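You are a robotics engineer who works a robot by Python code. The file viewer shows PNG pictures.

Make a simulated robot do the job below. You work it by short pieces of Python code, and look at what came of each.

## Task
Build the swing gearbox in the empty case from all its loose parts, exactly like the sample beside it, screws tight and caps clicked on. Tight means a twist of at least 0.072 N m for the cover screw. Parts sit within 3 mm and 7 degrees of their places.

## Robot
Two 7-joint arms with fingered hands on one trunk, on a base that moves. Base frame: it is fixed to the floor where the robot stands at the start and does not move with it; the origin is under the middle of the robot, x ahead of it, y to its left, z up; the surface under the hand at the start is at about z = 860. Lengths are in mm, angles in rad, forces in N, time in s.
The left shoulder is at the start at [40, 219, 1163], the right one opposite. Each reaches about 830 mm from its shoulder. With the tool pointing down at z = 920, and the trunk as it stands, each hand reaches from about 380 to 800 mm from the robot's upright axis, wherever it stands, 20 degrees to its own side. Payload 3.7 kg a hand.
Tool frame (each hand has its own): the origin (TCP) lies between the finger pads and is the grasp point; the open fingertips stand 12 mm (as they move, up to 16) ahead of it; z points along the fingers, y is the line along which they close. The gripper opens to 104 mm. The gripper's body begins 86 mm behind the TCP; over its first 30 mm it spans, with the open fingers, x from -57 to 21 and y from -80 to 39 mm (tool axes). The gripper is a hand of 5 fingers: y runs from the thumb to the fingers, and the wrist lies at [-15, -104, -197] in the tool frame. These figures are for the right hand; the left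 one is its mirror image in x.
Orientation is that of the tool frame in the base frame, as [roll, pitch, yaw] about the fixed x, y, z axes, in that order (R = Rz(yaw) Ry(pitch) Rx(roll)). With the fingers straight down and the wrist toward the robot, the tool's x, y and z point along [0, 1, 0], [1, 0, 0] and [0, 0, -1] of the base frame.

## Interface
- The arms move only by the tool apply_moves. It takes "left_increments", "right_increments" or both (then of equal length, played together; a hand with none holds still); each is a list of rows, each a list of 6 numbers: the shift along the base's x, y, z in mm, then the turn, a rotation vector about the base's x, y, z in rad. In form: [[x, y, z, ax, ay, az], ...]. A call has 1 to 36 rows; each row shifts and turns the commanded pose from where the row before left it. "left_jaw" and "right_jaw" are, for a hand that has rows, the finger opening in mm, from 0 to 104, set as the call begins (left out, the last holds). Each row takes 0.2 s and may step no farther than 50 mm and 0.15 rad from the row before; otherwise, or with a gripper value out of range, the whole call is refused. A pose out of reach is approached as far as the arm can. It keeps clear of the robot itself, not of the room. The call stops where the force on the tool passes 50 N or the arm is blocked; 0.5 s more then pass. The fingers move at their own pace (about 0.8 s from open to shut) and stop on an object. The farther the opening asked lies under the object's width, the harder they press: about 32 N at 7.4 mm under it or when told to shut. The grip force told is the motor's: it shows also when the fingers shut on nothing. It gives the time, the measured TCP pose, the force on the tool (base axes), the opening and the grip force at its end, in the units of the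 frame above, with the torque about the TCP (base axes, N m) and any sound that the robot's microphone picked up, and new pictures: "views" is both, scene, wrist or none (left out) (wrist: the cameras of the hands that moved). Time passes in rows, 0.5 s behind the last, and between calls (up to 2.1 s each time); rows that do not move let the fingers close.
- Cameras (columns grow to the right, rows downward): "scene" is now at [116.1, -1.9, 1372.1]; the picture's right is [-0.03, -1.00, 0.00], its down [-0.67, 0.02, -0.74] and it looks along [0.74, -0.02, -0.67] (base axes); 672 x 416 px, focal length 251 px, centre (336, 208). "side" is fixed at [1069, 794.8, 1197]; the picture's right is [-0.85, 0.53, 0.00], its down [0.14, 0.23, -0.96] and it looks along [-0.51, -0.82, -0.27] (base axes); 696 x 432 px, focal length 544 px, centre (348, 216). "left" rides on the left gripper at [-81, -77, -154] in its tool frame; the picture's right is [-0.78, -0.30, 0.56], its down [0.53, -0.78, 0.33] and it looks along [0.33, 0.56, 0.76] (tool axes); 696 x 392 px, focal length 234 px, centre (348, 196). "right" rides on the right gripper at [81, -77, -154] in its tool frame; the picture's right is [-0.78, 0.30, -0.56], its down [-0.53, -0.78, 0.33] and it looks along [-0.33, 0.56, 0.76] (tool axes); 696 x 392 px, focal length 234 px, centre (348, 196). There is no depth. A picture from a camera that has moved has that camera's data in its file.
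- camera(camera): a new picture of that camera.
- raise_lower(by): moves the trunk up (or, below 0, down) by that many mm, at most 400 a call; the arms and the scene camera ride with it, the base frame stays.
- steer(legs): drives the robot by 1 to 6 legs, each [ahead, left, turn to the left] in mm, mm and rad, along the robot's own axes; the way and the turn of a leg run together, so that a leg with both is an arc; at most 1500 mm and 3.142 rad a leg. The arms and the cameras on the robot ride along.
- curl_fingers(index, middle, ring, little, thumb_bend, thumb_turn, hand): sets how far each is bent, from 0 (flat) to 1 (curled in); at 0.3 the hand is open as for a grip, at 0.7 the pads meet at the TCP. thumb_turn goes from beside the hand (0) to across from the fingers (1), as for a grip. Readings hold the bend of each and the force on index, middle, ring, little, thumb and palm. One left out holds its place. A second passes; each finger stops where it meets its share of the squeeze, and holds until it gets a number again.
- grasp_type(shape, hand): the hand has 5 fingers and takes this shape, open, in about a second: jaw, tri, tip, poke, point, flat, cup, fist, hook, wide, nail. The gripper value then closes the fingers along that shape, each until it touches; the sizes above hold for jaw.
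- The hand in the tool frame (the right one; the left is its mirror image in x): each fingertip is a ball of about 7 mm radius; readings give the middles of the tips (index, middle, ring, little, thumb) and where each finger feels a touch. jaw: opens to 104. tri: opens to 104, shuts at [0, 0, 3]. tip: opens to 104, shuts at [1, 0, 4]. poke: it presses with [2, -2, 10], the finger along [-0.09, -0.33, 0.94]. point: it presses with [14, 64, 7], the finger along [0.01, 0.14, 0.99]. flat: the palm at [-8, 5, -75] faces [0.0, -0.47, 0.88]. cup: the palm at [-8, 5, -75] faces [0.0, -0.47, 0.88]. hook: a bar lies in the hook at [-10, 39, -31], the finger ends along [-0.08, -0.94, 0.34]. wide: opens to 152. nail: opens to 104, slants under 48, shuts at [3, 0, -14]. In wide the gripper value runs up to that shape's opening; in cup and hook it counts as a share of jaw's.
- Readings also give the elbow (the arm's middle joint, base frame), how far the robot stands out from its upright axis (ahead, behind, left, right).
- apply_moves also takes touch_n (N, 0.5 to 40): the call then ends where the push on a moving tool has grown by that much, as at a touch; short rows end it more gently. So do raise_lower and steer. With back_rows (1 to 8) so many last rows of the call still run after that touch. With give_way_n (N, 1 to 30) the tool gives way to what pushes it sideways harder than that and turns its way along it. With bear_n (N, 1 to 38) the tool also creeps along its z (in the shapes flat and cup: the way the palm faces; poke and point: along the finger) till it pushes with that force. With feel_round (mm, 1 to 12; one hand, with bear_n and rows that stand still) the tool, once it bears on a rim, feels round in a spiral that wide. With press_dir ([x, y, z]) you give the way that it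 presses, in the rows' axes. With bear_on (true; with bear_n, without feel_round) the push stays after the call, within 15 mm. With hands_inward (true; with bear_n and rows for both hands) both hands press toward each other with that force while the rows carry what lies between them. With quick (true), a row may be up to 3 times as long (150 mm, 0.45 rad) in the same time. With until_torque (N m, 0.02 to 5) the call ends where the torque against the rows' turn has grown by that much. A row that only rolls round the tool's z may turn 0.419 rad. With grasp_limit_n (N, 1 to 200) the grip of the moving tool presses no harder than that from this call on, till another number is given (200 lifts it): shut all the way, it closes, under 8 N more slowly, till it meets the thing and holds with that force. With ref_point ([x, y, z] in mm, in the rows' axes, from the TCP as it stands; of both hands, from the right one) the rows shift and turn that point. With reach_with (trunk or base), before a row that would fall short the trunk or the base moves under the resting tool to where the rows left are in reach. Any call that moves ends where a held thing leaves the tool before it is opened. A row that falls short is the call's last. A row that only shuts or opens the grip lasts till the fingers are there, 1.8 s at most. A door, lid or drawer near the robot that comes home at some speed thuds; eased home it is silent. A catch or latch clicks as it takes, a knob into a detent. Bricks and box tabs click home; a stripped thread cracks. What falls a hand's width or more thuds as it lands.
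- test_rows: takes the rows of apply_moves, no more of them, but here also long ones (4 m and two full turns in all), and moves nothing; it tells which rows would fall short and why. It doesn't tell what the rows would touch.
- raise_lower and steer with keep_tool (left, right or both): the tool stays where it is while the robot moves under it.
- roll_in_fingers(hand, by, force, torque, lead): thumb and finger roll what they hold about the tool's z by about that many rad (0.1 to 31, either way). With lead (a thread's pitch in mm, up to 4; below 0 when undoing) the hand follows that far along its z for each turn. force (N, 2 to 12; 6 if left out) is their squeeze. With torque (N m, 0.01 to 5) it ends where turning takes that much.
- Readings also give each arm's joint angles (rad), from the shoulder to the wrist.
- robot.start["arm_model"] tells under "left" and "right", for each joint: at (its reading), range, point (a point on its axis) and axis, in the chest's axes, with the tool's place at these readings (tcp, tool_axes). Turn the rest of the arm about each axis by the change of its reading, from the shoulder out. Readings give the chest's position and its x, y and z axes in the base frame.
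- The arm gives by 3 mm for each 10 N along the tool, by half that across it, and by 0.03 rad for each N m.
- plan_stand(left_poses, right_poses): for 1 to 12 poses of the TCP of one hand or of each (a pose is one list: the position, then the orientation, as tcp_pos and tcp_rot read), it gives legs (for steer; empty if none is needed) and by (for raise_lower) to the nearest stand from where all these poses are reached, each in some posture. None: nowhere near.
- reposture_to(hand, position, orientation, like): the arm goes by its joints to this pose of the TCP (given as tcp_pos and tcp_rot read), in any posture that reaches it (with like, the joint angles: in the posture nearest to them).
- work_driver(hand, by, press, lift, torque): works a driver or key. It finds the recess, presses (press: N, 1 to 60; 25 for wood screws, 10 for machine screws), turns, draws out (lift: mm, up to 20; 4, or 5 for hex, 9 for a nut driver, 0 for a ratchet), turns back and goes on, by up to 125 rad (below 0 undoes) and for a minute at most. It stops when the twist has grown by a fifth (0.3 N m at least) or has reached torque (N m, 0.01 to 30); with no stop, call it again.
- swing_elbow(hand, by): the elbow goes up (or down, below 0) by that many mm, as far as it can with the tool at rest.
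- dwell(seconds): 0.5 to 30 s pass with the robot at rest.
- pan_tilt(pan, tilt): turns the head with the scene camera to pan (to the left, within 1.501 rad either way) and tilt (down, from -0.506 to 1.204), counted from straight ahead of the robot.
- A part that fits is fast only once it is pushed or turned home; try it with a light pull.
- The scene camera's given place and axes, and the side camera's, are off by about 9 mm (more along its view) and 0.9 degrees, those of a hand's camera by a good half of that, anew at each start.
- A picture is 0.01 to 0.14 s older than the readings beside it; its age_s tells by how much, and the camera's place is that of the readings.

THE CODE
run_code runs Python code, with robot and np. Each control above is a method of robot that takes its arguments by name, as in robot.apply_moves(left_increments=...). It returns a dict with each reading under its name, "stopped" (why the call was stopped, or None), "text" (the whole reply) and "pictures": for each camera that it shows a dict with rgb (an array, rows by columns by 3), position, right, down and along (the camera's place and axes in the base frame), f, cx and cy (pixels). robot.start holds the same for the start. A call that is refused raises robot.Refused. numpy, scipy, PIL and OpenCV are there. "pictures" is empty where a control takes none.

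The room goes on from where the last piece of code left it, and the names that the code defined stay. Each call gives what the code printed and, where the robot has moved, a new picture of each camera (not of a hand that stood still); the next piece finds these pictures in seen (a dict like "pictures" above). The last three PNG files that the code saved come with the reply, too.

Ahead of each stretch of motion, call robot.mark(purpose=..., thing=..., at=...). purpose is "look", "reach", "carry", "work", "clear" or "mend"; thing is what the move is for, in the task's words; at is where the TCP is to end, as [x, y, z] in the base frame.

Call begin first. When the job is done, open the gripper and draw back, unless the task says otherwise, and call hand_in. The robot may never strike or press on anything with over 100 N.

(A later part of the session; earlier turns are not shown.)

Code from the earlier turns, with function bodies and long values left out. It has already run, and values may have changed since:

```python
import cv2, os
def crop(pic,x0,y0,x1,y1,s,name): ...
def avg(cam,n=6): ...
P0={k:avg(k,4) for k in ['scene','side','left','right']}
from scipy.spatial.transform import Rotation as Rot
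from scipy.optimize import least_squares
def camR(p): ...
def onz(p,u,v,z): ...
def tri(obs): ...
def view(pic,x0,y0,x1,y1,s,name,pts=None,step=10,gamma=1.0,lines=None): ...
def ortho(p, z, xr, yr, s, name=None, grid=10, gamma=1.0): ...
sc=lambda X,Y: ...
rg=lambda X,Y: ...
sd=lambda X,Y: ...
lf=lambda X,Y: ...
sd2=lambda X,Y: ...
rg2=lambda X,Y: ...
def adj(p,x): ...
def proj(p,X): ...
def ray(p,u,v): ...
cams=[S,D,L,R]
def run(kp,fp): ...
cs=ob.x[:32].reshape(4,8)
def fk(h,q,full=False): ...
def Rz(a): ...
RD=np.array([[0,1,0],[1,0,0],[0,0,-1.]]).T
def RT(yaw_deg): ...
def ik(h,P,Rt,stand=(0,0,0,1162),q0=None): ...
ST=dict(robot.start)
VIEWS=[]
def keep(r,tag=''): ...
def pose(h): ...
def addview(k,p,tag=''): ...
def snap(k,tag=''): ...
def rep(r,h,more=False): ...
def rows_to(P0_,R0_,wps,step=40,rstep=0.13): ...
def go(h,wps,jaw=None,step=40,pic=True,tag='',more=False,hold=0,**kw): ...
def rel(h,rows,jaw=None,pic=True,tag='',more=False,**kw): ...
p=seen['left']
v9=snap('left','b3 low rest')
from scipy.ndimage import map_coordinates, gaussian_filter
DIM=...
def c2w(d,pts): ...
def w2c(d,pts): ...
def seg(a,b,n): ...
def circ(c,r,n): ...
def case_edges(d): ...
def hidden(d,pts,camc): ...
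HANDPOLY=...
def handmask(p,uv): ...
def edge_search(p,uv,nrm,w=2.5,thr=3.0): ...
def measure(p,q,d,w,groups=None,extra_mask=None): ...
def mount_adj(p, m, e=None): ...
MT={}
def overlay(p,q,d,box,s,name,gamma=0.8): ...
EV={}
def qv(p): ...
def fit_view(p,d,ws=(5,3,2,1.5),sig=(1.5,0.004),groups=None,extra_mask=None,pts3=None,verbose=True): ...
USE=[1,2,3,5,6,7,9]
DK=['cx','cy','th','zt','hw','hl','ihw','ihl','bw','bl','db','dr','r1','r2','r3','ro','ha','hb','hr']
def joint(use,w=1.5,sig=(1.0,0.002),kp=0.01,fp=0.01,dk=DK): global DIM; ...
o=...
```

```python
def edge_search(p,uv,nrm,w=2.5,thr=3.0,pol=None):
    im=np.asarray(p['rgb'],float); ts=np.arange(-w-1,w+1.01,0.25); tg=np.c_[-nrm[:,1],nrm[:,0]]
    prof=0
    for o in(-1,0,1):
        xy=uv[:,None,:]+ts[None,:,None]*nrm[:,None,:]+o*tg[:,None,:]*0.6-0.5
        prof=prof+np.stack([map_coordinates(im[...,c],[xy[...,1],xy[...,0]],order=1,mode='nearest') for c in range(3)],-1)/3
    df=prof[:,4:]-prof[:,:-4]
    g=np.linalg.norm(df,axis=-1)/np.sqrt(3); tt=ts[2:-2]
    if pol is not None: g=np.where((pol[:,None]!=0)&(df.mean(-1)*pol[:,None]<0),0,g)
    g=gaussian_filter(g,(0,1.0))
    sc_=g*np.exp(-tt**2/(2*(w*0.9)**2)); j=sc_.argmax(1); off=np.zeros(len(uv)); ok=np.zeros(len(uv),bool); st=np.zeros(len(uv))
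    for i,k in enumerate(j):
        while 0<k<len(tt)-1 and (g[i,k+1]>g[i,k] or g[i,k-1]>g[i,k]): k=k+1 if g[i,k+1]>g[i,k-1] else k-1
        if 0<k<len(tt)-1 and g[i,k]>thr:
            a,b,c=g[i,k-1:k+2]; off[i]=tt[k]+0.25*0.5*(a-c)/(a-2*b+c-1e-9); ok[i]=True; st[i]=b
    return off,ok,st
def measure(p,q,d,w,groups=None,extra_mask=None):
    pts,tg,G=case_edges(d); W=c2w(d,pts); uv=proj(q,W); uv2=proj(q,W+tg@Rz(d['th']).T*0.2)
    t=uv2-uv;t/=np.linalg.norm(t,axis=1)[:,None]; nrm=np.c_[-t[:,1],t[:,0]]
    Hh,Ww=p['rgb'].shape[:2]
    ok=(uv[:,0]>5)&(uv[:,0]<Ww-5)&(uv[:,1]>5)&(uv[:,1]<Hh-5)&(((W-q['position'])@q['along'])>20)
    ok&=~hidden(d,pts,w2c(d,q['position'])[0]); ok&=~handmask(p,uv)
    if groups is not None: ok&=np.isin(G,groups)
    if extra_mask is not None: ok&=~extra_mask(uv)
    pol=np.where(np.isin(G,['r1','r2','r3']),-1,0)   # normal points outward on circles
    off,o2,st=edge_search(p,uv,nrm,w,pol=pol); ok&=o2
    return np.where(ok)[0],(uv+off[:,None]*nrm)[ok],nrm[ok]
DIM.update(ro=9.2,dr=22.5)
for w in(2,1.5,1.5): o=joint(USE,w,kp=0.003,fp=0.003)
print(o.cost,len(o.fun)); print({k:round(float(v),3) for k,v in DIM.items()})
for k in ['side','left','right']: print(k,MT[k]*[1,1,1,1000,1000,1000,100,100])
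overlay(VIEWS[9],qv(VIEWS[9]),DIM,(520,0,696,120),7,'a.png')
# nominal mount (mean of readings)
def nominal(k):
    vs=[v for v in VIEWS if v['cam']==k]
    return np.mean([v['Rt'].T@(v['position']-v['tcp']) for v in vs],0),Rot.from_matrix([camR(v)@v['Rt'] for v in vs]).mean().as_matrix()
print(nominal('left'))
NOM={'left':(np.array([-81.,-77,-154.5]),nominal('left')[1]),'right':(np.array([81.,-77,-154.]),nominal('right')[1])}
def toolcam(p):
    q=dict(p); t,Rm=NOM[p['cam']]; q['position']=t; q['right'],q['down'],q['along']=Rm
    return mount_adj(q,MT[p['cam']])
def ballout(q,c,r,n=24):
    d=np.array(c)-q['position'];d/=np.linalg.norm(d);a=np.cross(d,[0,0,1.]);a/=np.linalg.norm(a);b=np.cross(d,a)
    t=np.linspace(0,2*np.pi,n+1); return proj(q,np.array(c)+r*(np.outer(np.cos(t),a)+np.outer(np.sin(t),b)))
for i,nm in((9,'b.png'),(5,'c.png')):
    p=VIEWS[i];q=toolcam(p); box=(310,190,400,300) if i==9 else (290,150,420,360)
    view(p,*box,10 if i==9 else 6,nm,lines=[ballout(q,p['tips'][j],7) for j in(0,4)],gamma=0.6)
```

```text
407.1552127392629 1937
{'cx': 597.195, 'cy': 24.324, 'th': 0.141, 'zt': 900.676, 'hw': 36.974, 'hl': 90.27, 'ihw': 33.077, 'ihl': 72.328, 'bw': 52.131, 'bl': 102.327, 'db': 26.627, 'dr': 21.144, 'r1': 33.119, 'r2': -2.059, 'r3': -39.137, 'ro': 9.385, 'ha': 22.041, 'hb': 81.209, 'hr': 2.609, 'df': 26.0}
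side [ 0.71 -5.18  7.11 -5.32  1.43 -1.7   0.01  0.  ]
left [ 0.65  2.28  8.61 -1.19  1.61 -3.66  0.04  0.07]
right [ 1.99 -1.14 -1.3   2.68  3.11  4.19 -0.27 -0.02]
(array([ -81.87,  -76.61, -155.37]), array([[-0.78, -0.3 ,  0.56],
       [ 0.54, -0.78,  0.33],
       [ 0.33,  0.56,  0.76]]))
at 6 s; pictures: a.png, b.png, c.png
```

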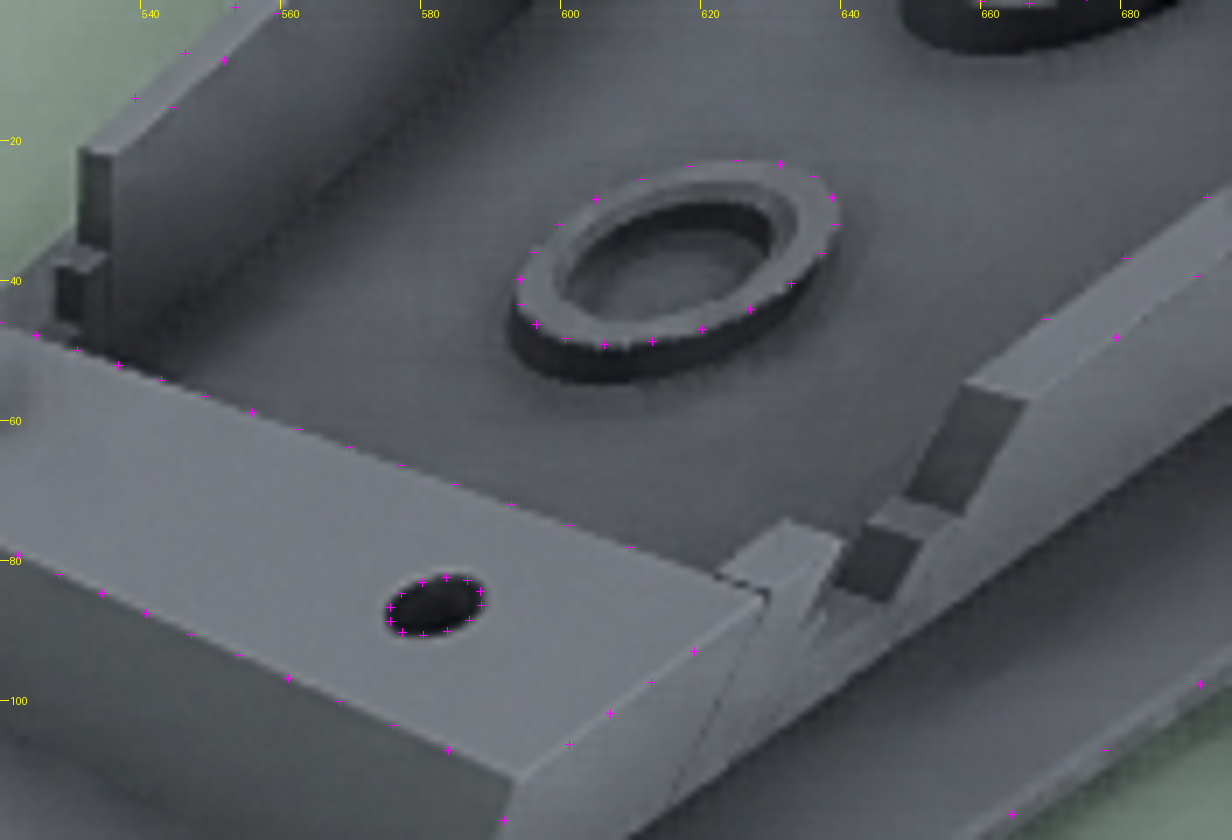

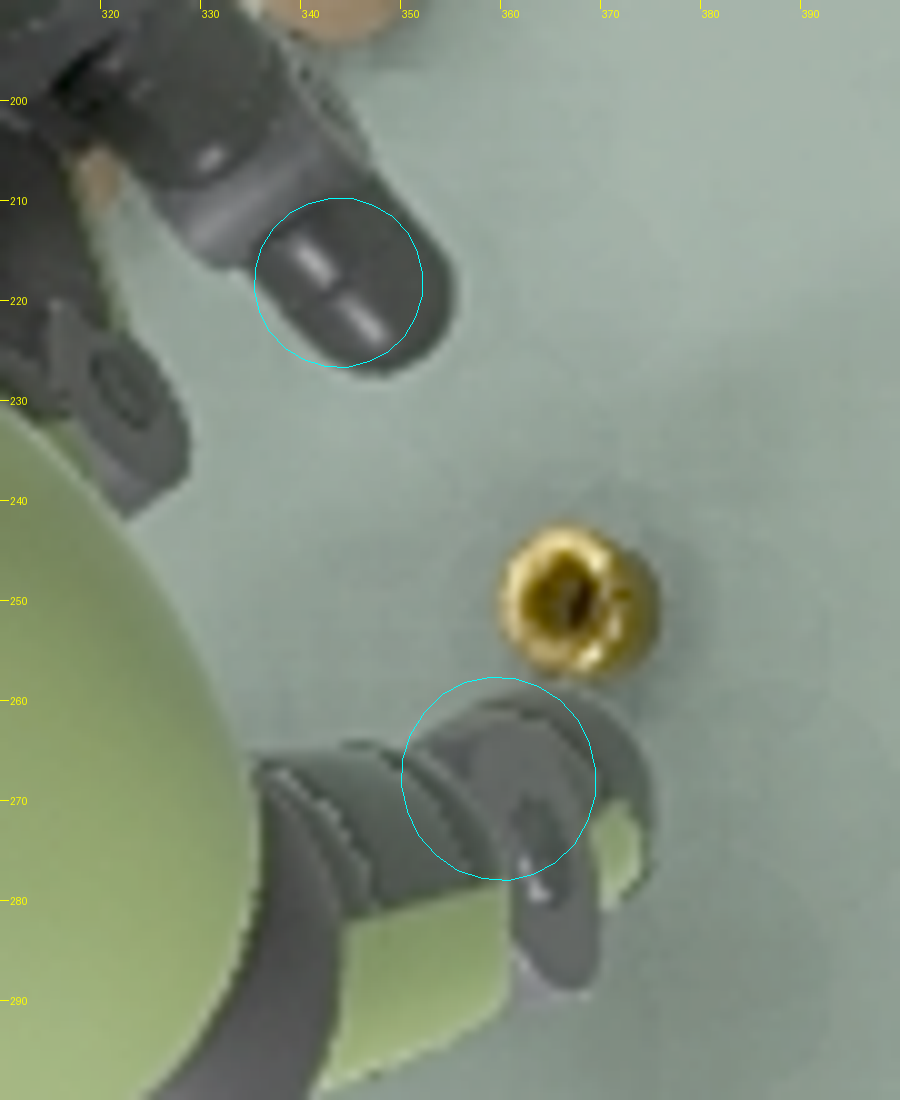

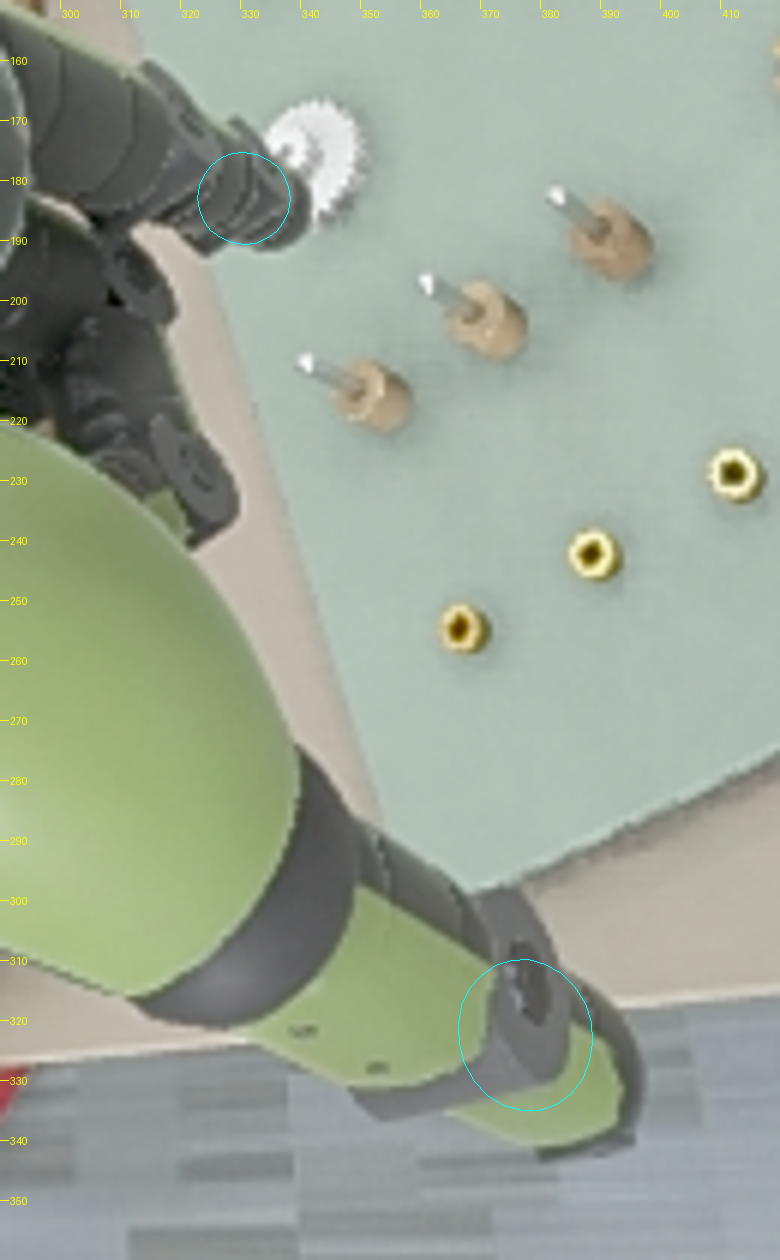

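```python
def fit_ball(p,u,v,r,a0,a1,it=4,w=2):
    # image-angle range a0..a1 (deg, y down); returns ray dir in nominal camera axes, angular radius
    q=dict(p);q['position']=np.zeros(3);q['right'],q['down'],q['along']=np.eye(3);q['k1']=0
    d=ray(q,u,v);al=r/p['f']*d[2]**1.5
    for i in range(it):
        o=ballout(q,d*100,100*np.tan(al),90); c=proj(q,d)[0]; ang=np.degrees(np.arctan2(*(o-c).T[::-1])); m=((ang-a0)%360)<=(a1-a0)
        uv=o[m];nr=(uv-c)/np.linalg.norm(uv-c,axis=1)[:,None]
        off,ok,st=edge_search(p,uv,nr,w,pol=np.ones(len(uv))); E=(uv+off[:,None]*nr)[ok]
        rs=np.array([ray(q,*e) for e in E])
        f=least_squares(lambda x:(np.arccos(rs@ray(q,x[0],x[1]))-x[2]/234)*234,[c[0],c[1],al*234],loss='soft_l1',f_scale=.3)
        d=ray(q,f.x[0],f.x[1]);al=f.x[2]/234
    return f.x,np.std(f.fun),len(E)
TB=[]
for i,j,a in [(9,0,(347.3,219.5,8.1,-45,130)),(7,0,(348,221,8.1,-45,130)),(5,0,(334.3,184.3,7.4,-50,100)),(9,4,(364.5,270.5,11,-100,40)),(7,4,(364,267,11,-100,40)),(5,4,(385,329,12.5,-60,90))]:
    x,s,n=fit_ball(VIEWS[i],*a); t=VIEWS[i]['tips'][j]; dist=np.linalg.norm(t-toolcam(VIEWS[i])['position'])
    print(i,j,x,s.round(2),n,t,'r mm',(x[2]/234*dist).round(2)); TB.append((i,j,x))
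def res(x):
    r=[]
    for i,j,b in TB:
        m=MT['left'].copy();m[:3]=x
        q=dict(VIEWS[i]); t,Rm=NOM['left']; q['position']=t; q['right'],q['down'],q['along']=Rm
        r+=list(proj(mount_adj(q,m),VIEWS[i]['tips'][j])[0]-b[:2])
    return np.array(r)
o=least_squares(res,MT['left'][:3]);print(o.x,o.fun)
```

```text
9 0 [347.51 219.41   8.04] 0.1 45 [ 0.1 20.9  4.8] r mm 6.7
7 0 [348.28 221.56   8.13] 0.09 45 [ 0.  18.9  3.6] r mm 6.71
5 0 [334.56 184.41   7.5 ] 0.11 38 [-0.1 58.8  2.6] r mm 6.87
9 4 [363.47 271.76  11.69] 0.33 35 [  0.1 -22.7   2.9] r mm 8.81
7 4 [362.13 268.63  12.07] 0.22 36 [ -0.5 -21.4   2.9] r mm 9.1
5 4 [384.98 329.09  10.65] 0.42 38 [  0.2 -59.    1.6] r mm 7.66
[-2.28  1.38 14.2 ] [-0.12  0.58 -0.9   0.07 -1.06 -0.68  1.   -0.28  2.4   0.7  -1.46 -0.39]
at 6 s; pictures: none, as the robot has not moved
```

```python
MPRI={'left':(np.array([-2.3,1.4,14.2]),np.array([.4,.4,1.2])),'right':(np.zeros(3),np.array([3,3,8.])),'side':(np.zeros(3),np.array([5,5,12.]))}
def joint(use,w=1.5,sig=(0.8,0.0015),kp=0.002,fp=0.002,dk=DK,groups=None):
    global DIM
    M=[measure(VIEWS[i],qv(VIEWS[i]),DIM,w,groups,VIEWS[i].get('mask')) for i in use]
    ck=['side','left','right']
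    v0=np.r_[[DIM[k] for k in dk],np.concatenate([MT[k] for k in ck]),np.concatenate([EV.get(i,np.zeros(6)) for i in use])]
    nd=len(dk)
    def unpack(v):
        d=dict(DIM);d.update(zip(dk,v[:nd])); m=dict(zip(ck,v[nd:nd+24].reshape(3,8))); return d,m,v[nd+24:].reshape(-1,6)
    def res(v):
        d,m,es=unpack(v); pts=c2w(d,case_edges(d)[0]); R_=[]
        for i,(I,uv,nr),e in zip(use,M,es):
            p=VIEWS[i]; q=mount_adj(p,m[p['cam']],e); r=((proj(q,pts[I])-uv)*nr).sum(1)/0.4
            R_.append(np.sign(r)*np.sqrt(2*np.log1p(r**2/2)))
            k=100 if p['cam']=='side' else 1
            R_.append(np.r_[e[:3]/sig[0],e[3:]/sig[1]]*k)
        for k in ck:
            s=1 if k=='side' else .55; x=m[k]
            R_.append(np.r_[(x[:3]-MPRI[k][0])/MPRI[k][1],x[3:6]/(.009*s),x[6]/kp,x[7]/fp])
        return np.concatenate(R_)
    xs=np.r_[[0.003 if k=='th' else 1 for k in dk],np.tile([1,1,1,.003,.003,.003,kp,fp],3),np.tile([1,1,1,.003,.003,.003],len(use))]
    o=least_squares(res,v0,x_scale=xs,max_nfev=25)
    d,m,es=unpack(o.x); DIM=d; MT.update(m)
    for i,e in zip(use,es): EV[i]=e
    return o
def show():
    print({k:round(float(v),3) for k,v in DIM.items()})
    for k in ['side','left','right']: print(k,MT[k]*[1,1,1,1000,1000,1000,100,100])
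for w in(1.5,1.5): o=joint(USE,w)
print(o.cost);show()
for i in USE: print(i,EV[i]*[1,1,1,1000,1000,1000])
def cylpts(x,y,z0,z1,r,n=72):
    return np.vstack([circ([x,y,z0],r,n)[0],circ([x,y,z1],r,n)[0]])
def hull_samples(q,pts,sp=1.5):
    uv=proj(q,pts); h=uv[cv2.convexHull(uv.astype(np.float32),returnPoints=False)[:,0]]
    c=h.mean(0); h2=np.roll(h,-1,0); L_=np.linalg.norm(h2-h,axis=1); cum=np.r_[0,np.cumsum(L_)]
    s=np.arange(0,cum[-1],sp); k=np.searchsorted(cum,s,side='right')-1; t=(s-cum[k])/L_[k]
    P_=h[k]+(h2[k]-h[k])*t[:,None]; tg=(h2[k]-h[k])/L_[k][:,None]; n=np.c_[tg[:,1],-tg[:,0]]
    n*=np.sign(((P_-c)*n).sum(1))[:,None]; return P_,n
def chan(p,f):
    im=np.asarray(p['rgb'],float); g=f(im[...,0],im[...,1],im[...,2]); return {'rgb':np.dstack([g,g,g])}
GOLD=lambda r,g,b:(b-0.6*r)*1.0
def fit_sil(model,x0,vs,sig,ch=None,pol=0,ws=(3,2,1.5),mask=None,verbose=True,cams=None):
    x0=np.array(x0,float);x=x0.copy(); qs=cams or [qv(p) for p in vs]; ims=[chan(p,ch) if ch else p for p in vs]
    for w in ws:
        M=[]
        for p,q,im in zip(vs,qs,ims):
            uv,n=hull_samples(q,model(x)); off,ok,st=edge_search(im,uv,n,w,pol=np.full(len(uv),pol))
            Hh,Ww=p['rgb'].shape[:2]; ok&=(uv[:,0]>3)&(uv[:,0]<Ww-3)&(uv[:,1]>3)&(uv[:,1]<Hh-3)
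            if mask is not None: ok&=~mask(p,uv,n)
            M.append((((uv+off[:,None]*n)*n).sum(1)[ok],n[ok]))
        def res(x):
            pts=model(x);R_=[(x-x0)/np.array(sig)]
            for q,(h,n) in zip(qs,M):
                r=((proj(q,pts)@n.T).max(0)-h)/0.4; R_.append(np.sign(r)*np.sqrt(2*np.log1p(r**2/2)))
            return np.concatenate(R_)
        o=least_squares(res,x,x_scale=np.minimum(sig,1)); x=o.x
    if verbose: print(x,'n',len(o.fun),'med px',(np.median(np.abs(o.fun))*0.4).round(2))
    return x
def outline(q,pts):
    uv=proj(q,pts); h=uv[cv2.convexHull(uv.astype(np.float32),returnPoints=False)[:,0]]; return np.vstack([h,h[:1]])
X,e=tri([(qv(VIEWS[9]),366.3,250),(qv(VIEWS[7]),395.3,254.3),(qv(VIEWS[5]),412.2,228.7),(qv(VIEWS[1]),459.4,301.5),(qv(VIEWS[3]),6.3,110)]);print(X,e)
mod=lambda x:cylpts(*x)
xb=fit_sil(mod,[X[0],X[1],X[2]-8,X[2],6],[VIEWS[i] for i in(9,7,5,1,3)],[5,5,5,5,2],ch=GOLD,pol=1)
view(VIEWS[9],350,235,385,265,20,'a.png',lines=[outline(qv(VIEWS[9]),mod(xb))])
view(VIEWS[1],440,290,520,340,12,'b.png',lines=[outline(qv(VIEWS[1]),mod(xb))])
```

```text
372.4664496486605
{'cx': 601.337, 'cy': 27.677, 'th': 0.14, 'zt': 898.57, 'hw': 36.965, 'hl': 90.256, 'ihw': 33.069, 'ihl': 72.319, 'bw': 52.157, 'bl': 102.319, 'db': 26.557, 'dr': 21.148, 'r1': 33.108, 'r2': -2.065, 'r3': -39.137, 'ro': 9.384, 'ha': 22.025, 'hb': 81.198, 'hr': 2.608, 'df': 26.0}
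side [-0.85 -1.9   3.74 -5.16  1.63 -2.11  0.   -0.02]
left [-2.22  1.46 14.   -1.42  1.27 -4.35  0.04  0.01]
right [ 0.52 -5.51  1.66  3.62  5.52  3.72 -0.18  0.02]
1 [ 0. -0.  0. -0.  0.  0.]
2 [ 0.73  0.57  0.42  0.31 -1.11 -0.97]
3 [-0.29  0.58  0.87  0.58  0.18  0.94]
5 [-0.6  -0.98 -0.16 -0.43  0.56  0.73]
6 [ 0.61 -0.4  -0.73 -0.48  0.46 -0.7 ]
7 [-0.06 -0.54 -0.92 -0.2   0.73 -0.27]
9 [-0.39  0.81  0.48  0.59 -0.22  0.18]
[559.74 271.63 875.72] [[-0.3, -0.8], [0.1, -0.1], [-0.1, -0.1], [1.0, -0.1], [1.0, 0.5]]
[559.86 272.44 868.3  874.76   6.22] n 124 med px 0.21
at 6 s; pictures: a.png, b.png
```

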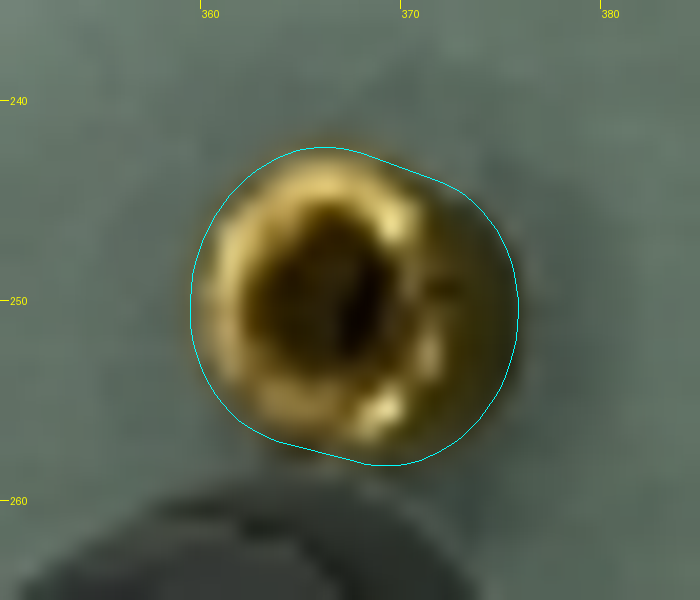

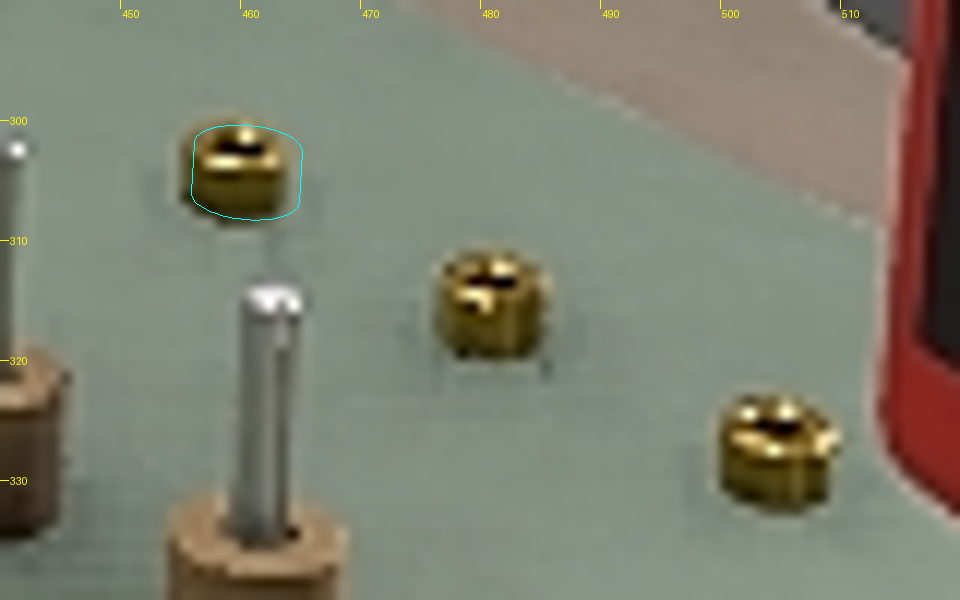

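```python
def tcp_of(p,q=None):
    q=q or qv(p); c=toolcam(p); Rt=camR(q).T@camR(c); return q['position']-Rt@c['position'],Rt
def rv(R_,ref=None): return np.degrees(Rot.from_matrix(R_@(RD if ref is None else ref).T).as_rotvec())
EST={}
def fix(h,p):
    EST[h]=tcp_of(p); print('fix',h,EST[h][0],rv(EST[h][1]))
def last(h): return [v for v in VIEWS if v['cam']==h][-1]
def _after(h,r,rows):
    # pose estimate: commanded sum blended with the readings
    P_,R_=EST.get(h,pose(h))
    for x in rows: P_=P_+x[:3]; R_=Rot.from_rotvec(x[3:]).as_matrix()@R_
    Pm,Rm=pose(h); k=0.5
    if h in r.get('pictures',{}):
        P2,R2=tcp_of(last(h)); Pm=(Pm+P2)/2; Rm=Rot.from_matrix([Rm,R2]).mean().as_matrix(); k=0.6
    if r.get('stopped') or np.linalg.norm(Pm-P_)>3.5: k=1
    EST[h]=(P_+(Pm-P_)*k,Rot.from_rotvec(Rot.from_matrix(Rm@R_.T).as_rotvec()*k).as_matrix()@R_)
    print('   est',EST[h][0],rv(EST[h][1]),'cmd',P_)
def go(h,wps,jaw=None,step=40,pic=True,tag='',more=False,hold=0,**kw):
    P_,R_=EST.get(h,pose(h)); rows=rows_to(P_,R_,wps,step)+[[0.]*6]*hold
    return rel(h,rows,jaw,pic,tag,more,**kw)
def rel(h,rows,jaw=None,pic=True,tag='',more=False,**kw):
    rows=[list(map(float,list(x)+[0]*(6-len(x)))) for x in rows]
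    a={h+'_increments':rows}
    if jaw is not None: a[h+'_jaw']=jaw
    r=robot.apply_moves(views='wrist' if pic else 'none',**a,**kw); keep(r,tag); rep(r,h,more); _after(h,r,np.array(rows)); return r
def rep(r,h,more=False):
    P_,R_=pose(h)
    print(h,'t',r.get('clock'),'stop',r.get('stopped'),'tcp',P_,'rot',rv(R_),'F',ST[h+'_contact_force'],'M',ST[h+'_moment'],'gap',ST[h+'_finger_gap'],'grip',ST[h+'_grasp_force'],'ff',ST[h+'_finger forces'],'tips',ST[h+'_fingertips'][0],ST[h+'_fingertips'][4])
    if more: print('  tips',ST[h+'_fingertips'],'q',ST[h+'_joint angles'])
    ex={k:v for k,v in r.items() if k not in robot.start and k!='pictures' and 'joints allow' not in k}
    if ex: print('  extra',ex)
xb=fit_sil(lambda x:cylpts(x[0],x[1],868.5,875.5,x[2]),[560,272,6.1],[VIEWS[9]],[5,5,1],ch=GOLD,pol=1)
fix('left',VIEWS[9])
robot.mark(purpose='reach',thing='first bushing',at=[560,272,879])
r=go('left',[([xb[0],xb[1],888],RT(0),10),([xb[0],xb[1],874],None,2)],touch_n=2,tag='b3 down')
print(r['text'])
view(last('left'),310,190,400,300,10,'a.png',gamma=0.7)
```

```text
[559.66 272.16   6.11] n 38 med px 0.11
fix left [558.59 267.07 903.84] [ 0.35 -0.34 -0.06]
left t 8.7 stop stopped in row 7 (left hand): the force on the tool changed by as much as was asked; the commanded pose now lies on the row's line, as far along as the tool got tcp [559.9 273.1 881.4] rot [-0.06  0.21 -0.05] F [-0.1, 0.0, 0.8] M [-0.02, 0.01, -0.03] gap 29.4 grip 0.1 ff [0.8, 0.1, 0.0, 0.0, 0.0, 0.1] tips [0.1, 20.9, 4.8] [0.1, -22.7, 2.9]
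  extra {'left_touch': [[-3.6, 22.0, 11.9], None, None, None, None], 'stopped in row 7 (left hand)': "the force on the tool changed by as much as was asked; the commanded pose now lies on the row's line, as far along as the tool got"}
   est [560.42 272.39 881.99] [-0.17  0.29 -0.08] cmd [559.66 272.16 874.  ]
clock: 8.7
left_tcp_pos: [559.9, 273.1, 881.4]
left_tcp_rot: [-3.138, 0.001, 1.57]
left_contact_force: [-0.1, 0.0, 0.8]
left_moment: [-0.02, 0.01, -0.03]
left_finger_gap: 29.4
left_grasp_force: 0.1
left_shape: tip
left_bend: [0.59, 0.93, 0.95, 0.96, 0.58, 1.0]
left_finger forces: [0.8, 0.1, 0.0, 0.0, 0.0, 0.1]
left_fingertips: [[0.1, 20.9, 4.8], [9.0, -4.0, -46.9], [25.7, -7.0, -54.4], [36.4, -7.9, -62.4], [0.1, -22.7, 2.9]]
left_touch: [[-3.6, 22.0, 11.9], -, -, -, -]
left_joint angles: [0.93, 1.002, -0.829, 1.972, 0.876, -1.398, 0.782]
left_elbow: [246.1, 478.9, 999.6]
right_tcp_pos: [558.6, -134.8, 1133.5]
right_tcp_rot: [-3.138, 0.001, 1.569]
right_contact_force: [0.7, -0.1, -0.1]
right_moment: [0.0, -0.02, -0.01]
right_finger_gap: 103.6
right_grasp_force: 0.1
right_shape: jaw
right_bend: [0.3, 0.3, 0.3, 0.3, 0.3, 0.97]
right_finger forces: [0.0, 0.0, 0.0, 0.0, 0.1, 0.1]
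right_fingertips: [[6.2, 57.2, 3.0], [-10.6, 59.1, 4.1], [-28.3, 59.2, -1.0], [-42.9, 56.8, -18.9], [-0.4, -59.1, 2.1]]
right_joint angles: [1.744, 0.552, -1.012, 1.702, 1.194, -1.894, 0.974]
right_elbow: [364.9, -369.6, 1161.2]
left joints allow a turn about the tool's z of: [3.316, -2.618]
trunk travel left (down, up): [-338.0, 133.0]
robot x, y, heading: [53.9, -3.4, 0.003]
stands out: [582.0, 380.0, 557.0, 447.0]
chest position: [54.6, 1.3, 1101.8]
chest axes: [[1.0, 0.0001, -0.0019], [-0.0001, 1.0, -0.0006], [0.0019, 0.0006, 1.0]]
head pan, tilt: [-0.031, 0.733]
stopped in row 7 (left hand): the force on the tool changed by as much as was asked; the commanded pose now lies on the row's line, as far along as the tool got
at 9 s; pictures: scene, left, side, a.png
```

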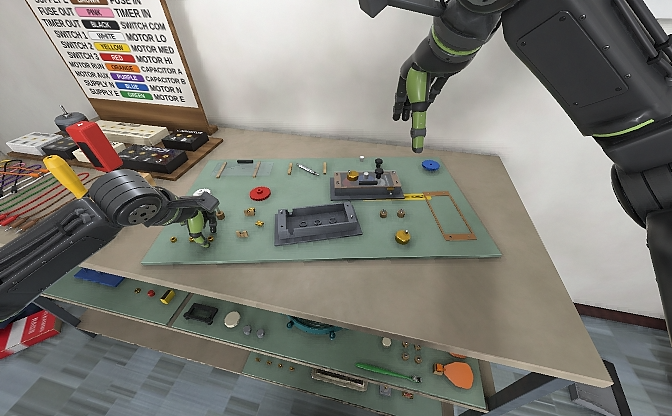

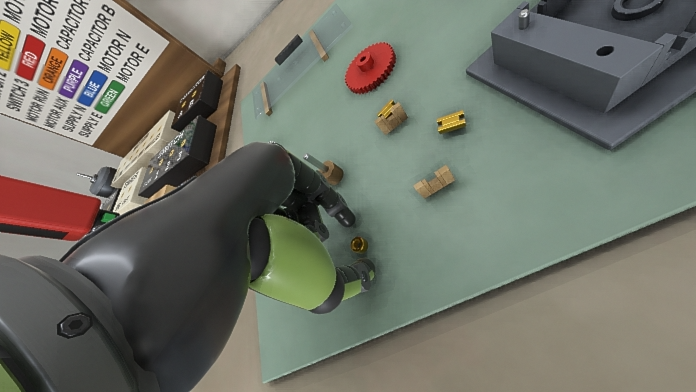

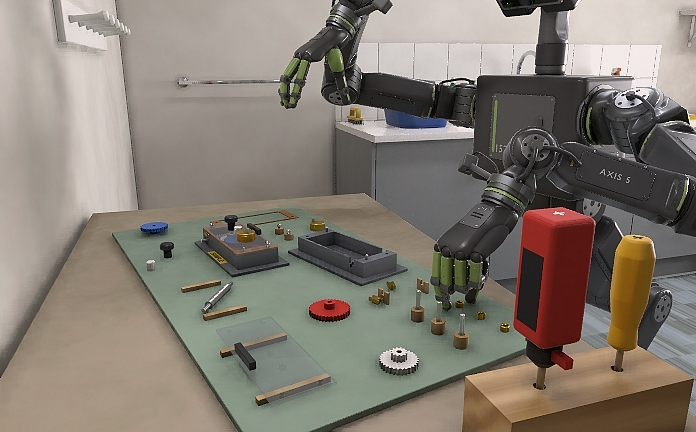

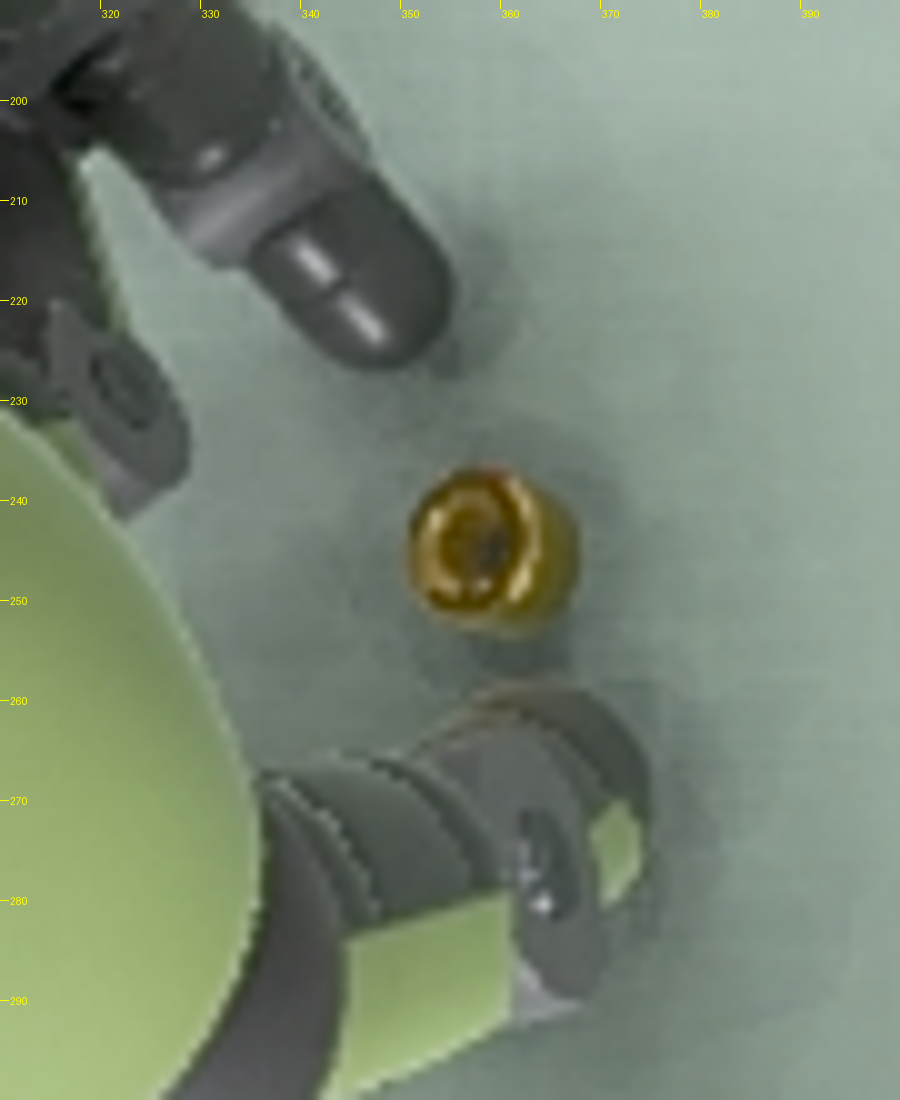

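```python
p=last('left'); fit_view(p,DIM,sig=(0.8,0.0015)); fix('left',p)
xb=fit_sil(lambda x:cylpts(x[0],x[1],868.5,875.5,x[2]),[560,272,6.1],[p],[5,5,1],ch=GOLD,pol=1)
P_,R_=EST['left']; print('in tool',R_.T@(np.r_[xb[:2],875.5]-P_))
xb2=fit_sil(lambda x:cylpts(*x),[560,272,868.5,875.5,6.1],[p,VIEWS[9],VIEWS[7]],[5,5,5,5,1],ch=GOLD,pol=1)
x,s,n=fit_ball(p,347.5,218.7,8,-45,130); print(x); q=toolcam(p); d=ray(q,x[0],x[1]); print('index at x=0',q['position']+d*(0-q['position'][0])/d[0], 'at z=3.7',q['position']+d*(3.7-q['position'][2])/d[2])
```

```text
view 10 left n 92 med 0.18 e [-0.72  0.12 -1.05] [ 0.59 -0.14 -0.48]
fix left [560.28 271.85 881.58] [-0.25  0.37 -0.13]
[559.28 271.67   5.59] n 39 med px 0.19
in tool [-0.16 -0.96  6.09]
[561.03 273.72 864.74 871.4    6.14] n 102 med px 0.27
[347.45 219.18   7.93]
index at x=0 [ 0.   21.71  5.37] at z=3.7 [-0.82 20.69  3.7 ]
at 9 s; pictures: none, as the robot has not moved
```

```python
robot.mark(purpose='reach',thing='first bushing',at=[560,272,882])
r=rel('left',[[0,0,0]],jaw=0,grasp_limit_n=8,tag='b3 shut',more=True)
view(last('left'),310,190,400,300,10,'a.png',gamma=0.7)
robot.mark(purpose='carry',thing='first bushing',at=[560,272,912])
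r=rel('left',[[0,0,6],[0,0,10],[0,0,14]],tag='b3 up')
view(last('left'),310,190,400,300,10,'b.png',gamma=0.7)
view(snap('side'),420,240,520,340,10,'c.png',gamma=0.7)
```

```text
left t 10.6 stop None tcp [561.7 273.2 884.7] rot [-0.11 -0.03 -0.1 ] F [0.9, -0.6, 7.2] M [-0.01, -0.01, 0.02] gap 5.9 grip 6.0 ff [6.9, 0.0, 0.0, 0.0, 5.8, 0.0] tips [-2.1, 3.9, 2.6] [0.2, -6.6, 0.8]
  tips [[-2.1, 3.9, 2.6], [8.6, -3.8, -53.5], [25.0, -6.6, -60.2], [36.2, -6.8, -66.5], [0.2, -6.6, 0.8]] q [0.934, 1.002, -0.826, 1.972, 0.878, -1.4, 0.78]
  extra {'left_mean force': [0.39, -0.13, 2.27], 'left_touch': [[-1.1, 0.9, 7.2], None, None, None, [-0.8, -4.2, 4.8]], 'right_mean force': [0.11, 0.13, -0.06]}
   est [561.7  272.46 884.87] [-0.18  0.03 -0.1 ] cmd [560.28 271.85 881.58]
left t 11.8 stop stopped in row 3 (left hand): the held thing left the tool; the commanded pose is now the measured one tcp [562.2 272.4 896.9] rot [-0.34  0.15 -0.22] F [0.7, -0.4, 0.3] M [0.0, 0.0, -0.01] gap 0.3 grip 7.7 ff [0.0, 0.0, 0.1, 0.1, 0.0, 0.1] tips [-2.1, 3.9, 4.1] [-0.7, -6.8, 3.7]
  extra {'stopped in row 3 (left hand)': 'the held thing left the tool; the commanded pose is now the measured one'}
   est [561.8  271.18 897.31] [-0.31  0.26 -0.15] cmd [561.7  272.46 914.87]
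at 12 s; pictures: scene, left, side, a.png, b.png, c.png
```

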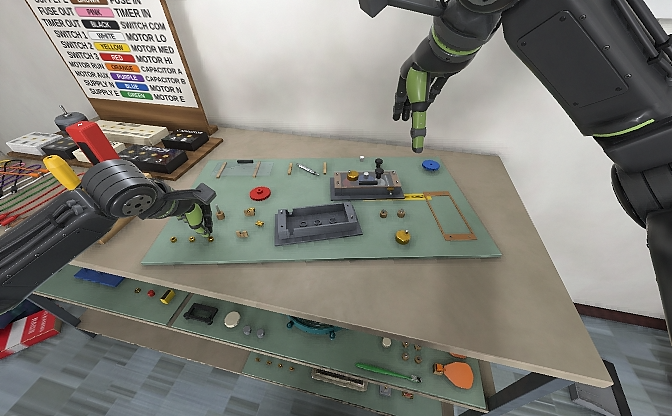

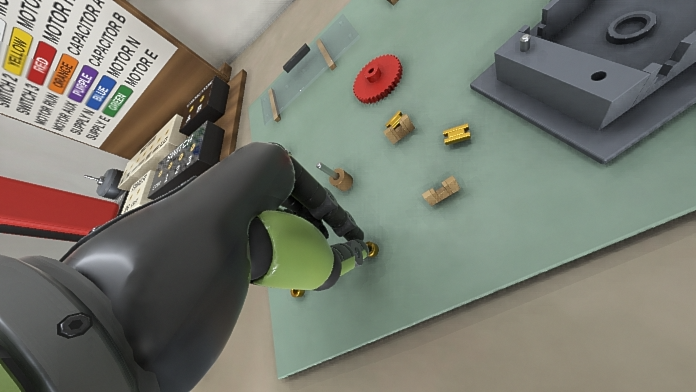

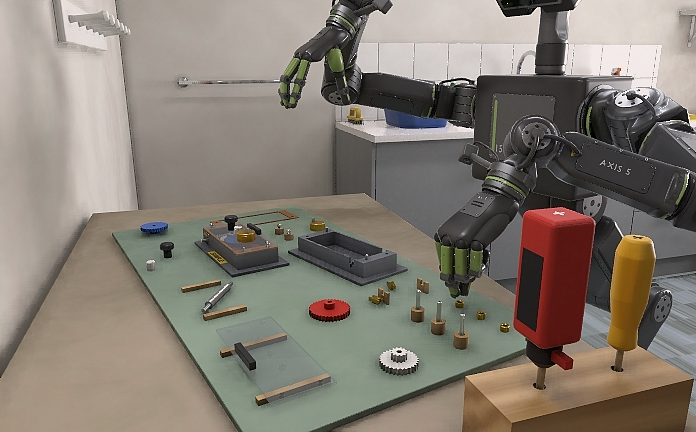

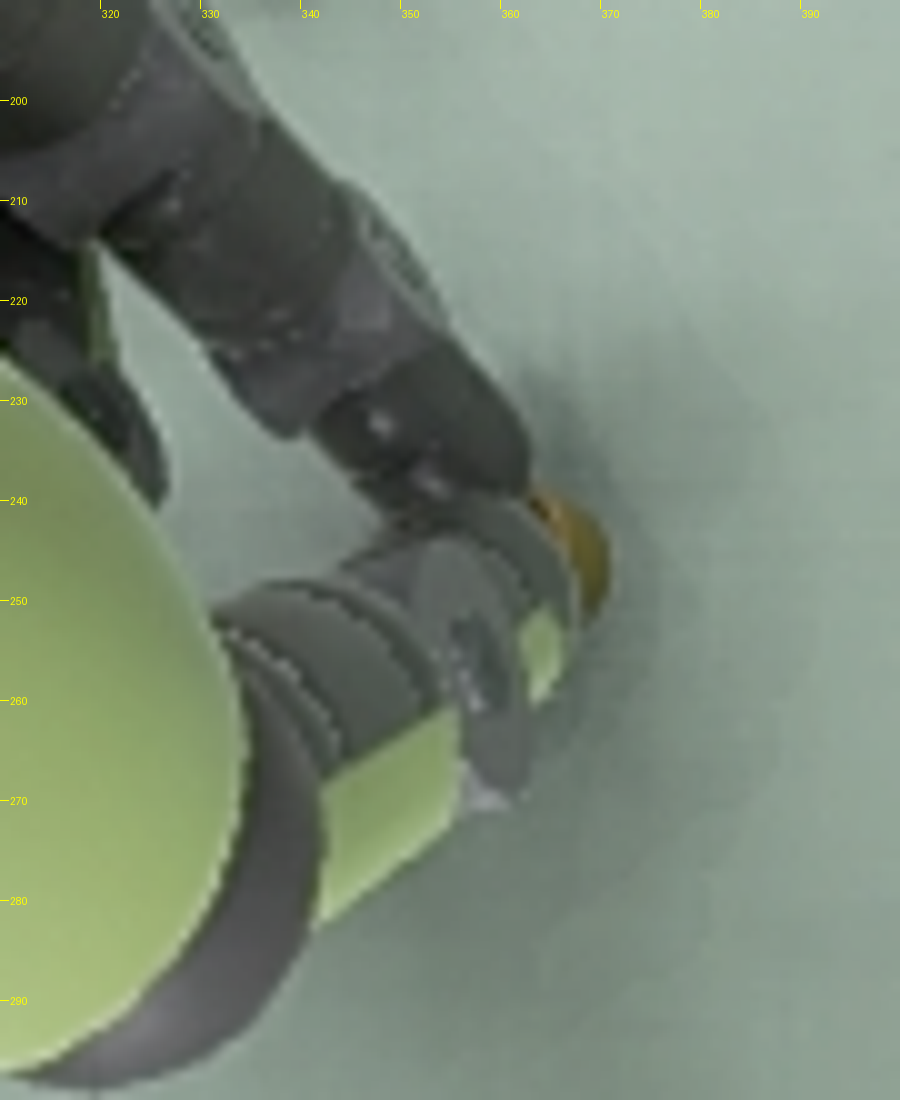

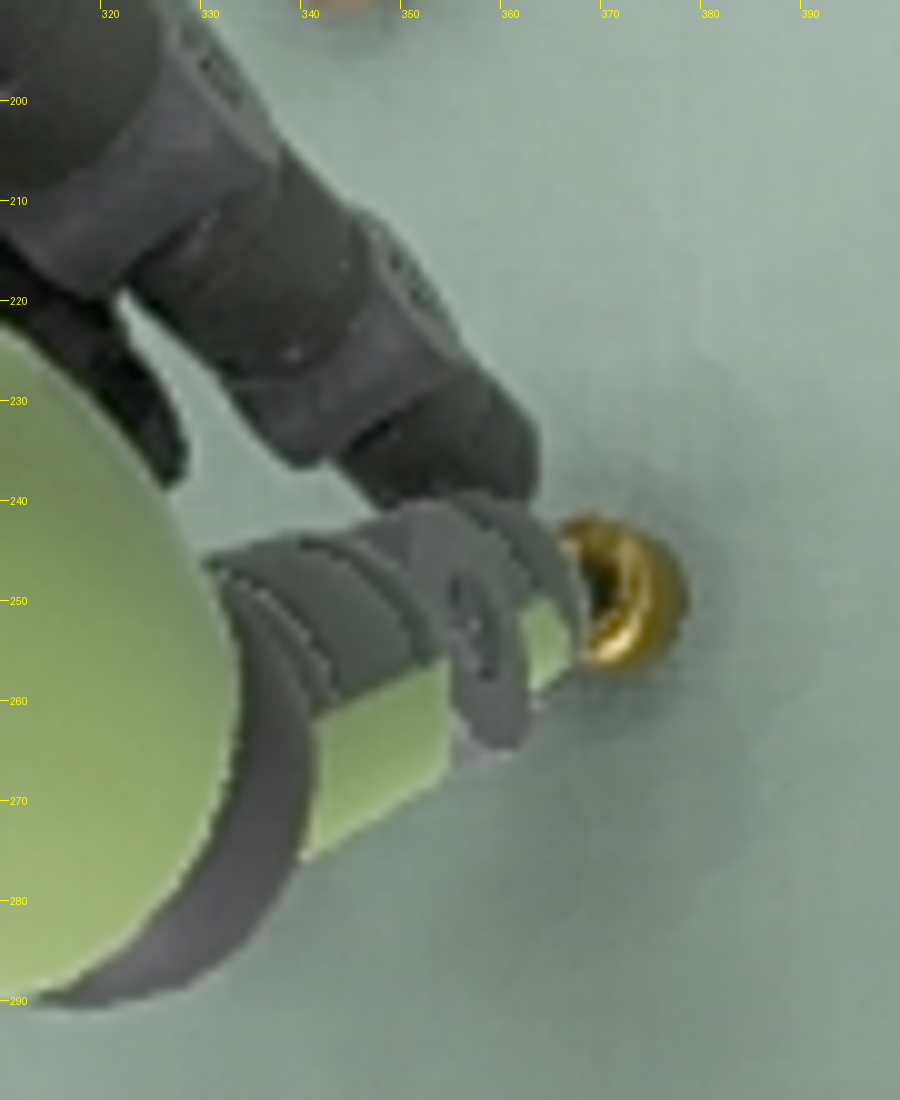

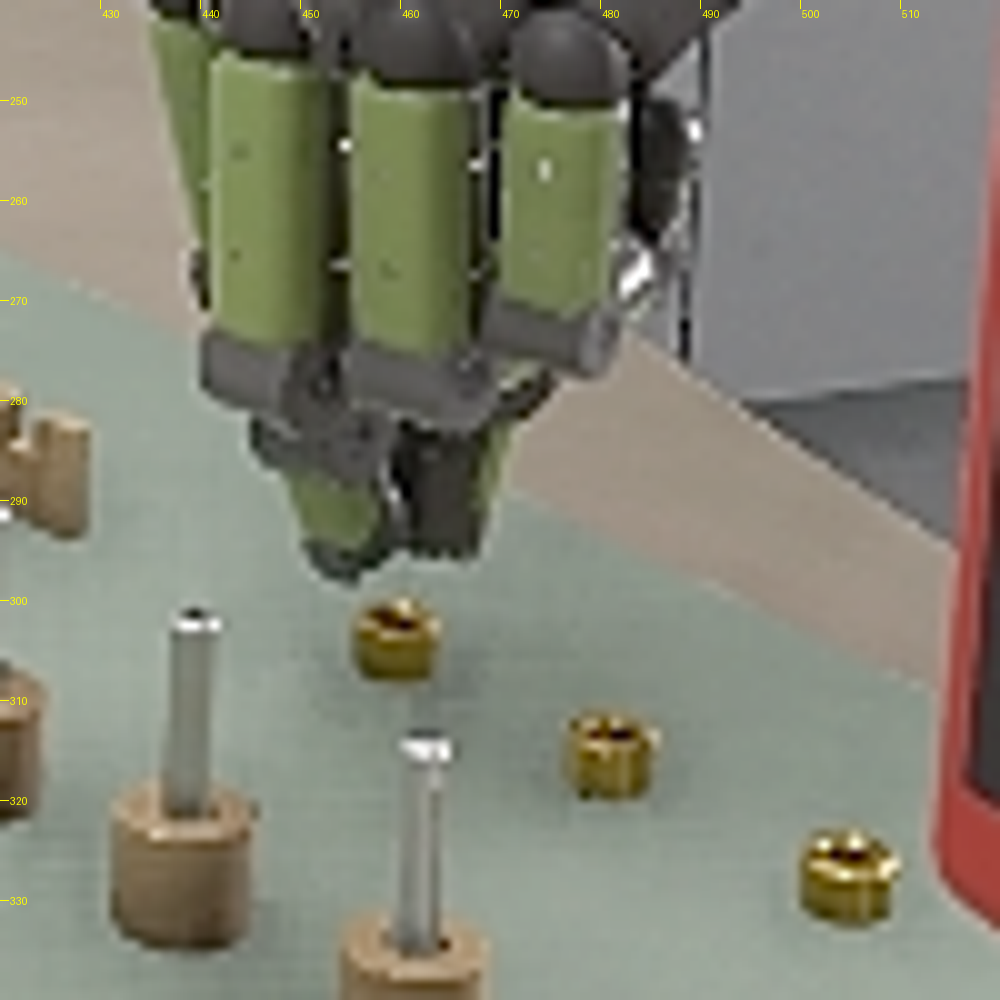

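```python
robot.mark(purpose='mend',thing='first bushing',at=[560,272,915])
r=go('left',[([559.5,272,915],RT(0))],jaw=24,pic=False)
r=keep(robot.grasp_type(shape='nail',hand='left')); rep(r,'left',True); print(ST['left_bend'])
robot.mark(purpose='reach',thing='first bushing',at=[560,272,895])
r=go('left',[([559.5,272,895],RT(0),7)],jaw=22,more=True,tag='nail hover'); print(ST['left_bend'])
p=last('left');q=toolcam(p)
view(p,300,180,400,300,9,'a.png',gamma=0.6,lines=[ballout(q,p['tips'][j],7) for j in(0,4)])
view(snap('side'),420,240,520,340,10,'c.png',gamma=0.7)
```

```text
left t 12.6 stop None tcp [558.8 273.2 914.8] rot [ 0.23  0.32 -0.04] F [-0.1, 0.1, 0.3] M [-0.04, -0.01, -0.01] gap 22.0 grip 0.1 ff [0.0, 0.1, 0.0, 0.0, 0.0, 0.0] tips [-0.1, 18.8, 4.0] [0.3, -19.6, 2.8]
   est [559.15 272.6  914.9 ] [ 0.11  0.16 -0.02] cmd [559.5 272.  915. ]
left t 13.5 stop None tcp [558.5 273.5 914.6] rot [ 0.23  0.32 -0.04] F [0.1, 0.1, 0.1] M [-0.01, 0.0, 0.02] gap 94.0 grip 0.1 ff [0.0, 0.0, 0.0, 0.1, 0.0, 0.0] tips [-0.2, 57.5, 2.4] [0.2, -59.5, 2.4]
  tips [[-0.2, 57.5, 2.4], [8.7, -3.7, -47.3], [23.8, -7.0, -55.0], [36.1, -7.3, -62.5], [0.2, -59.5, 2.4]] q [0.997, 0.998, -0.796, 1.986, 0.929, -1.484, 0.766]
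[0.31, 0.93, 0.95, 0.96, 0.33, 0.97]
left t 14.7 stop None tcp [559.7 273.6 895.4] rot [ 0.11 -0.21 -0.05] F [-0.4, -0.8, 0.7] M [0.01, -0.04, 0.01] gap 33.8 grip 3.1 ff [0.1, 0.1, 0.0, 0.1, 0.0, 0.0] tips [-2.3, 19.9, -12.4] [-1.9, -24.2, -14.0]
  tips [[-2.3, 19.9, -12.4], [8.7, -3.7, -47.3], [23.8, -7.0, -55.0], [36.1, -7.3, -62.5], [-1.9, -24.2, -14.0]] q [0.946, 1.004, -0.808, 1.988, 0.887, -1.431, 0.778]
   est [559.64 272.4  895.08] [ 0.1  -0.12  0.  ] cmd [559.5 272.  895. ]
[0.71, 0.93, 0.95, 0.96, 0.42, 1.0]
at 15 s; pictures: scene, left, side, a.png, c.png
```

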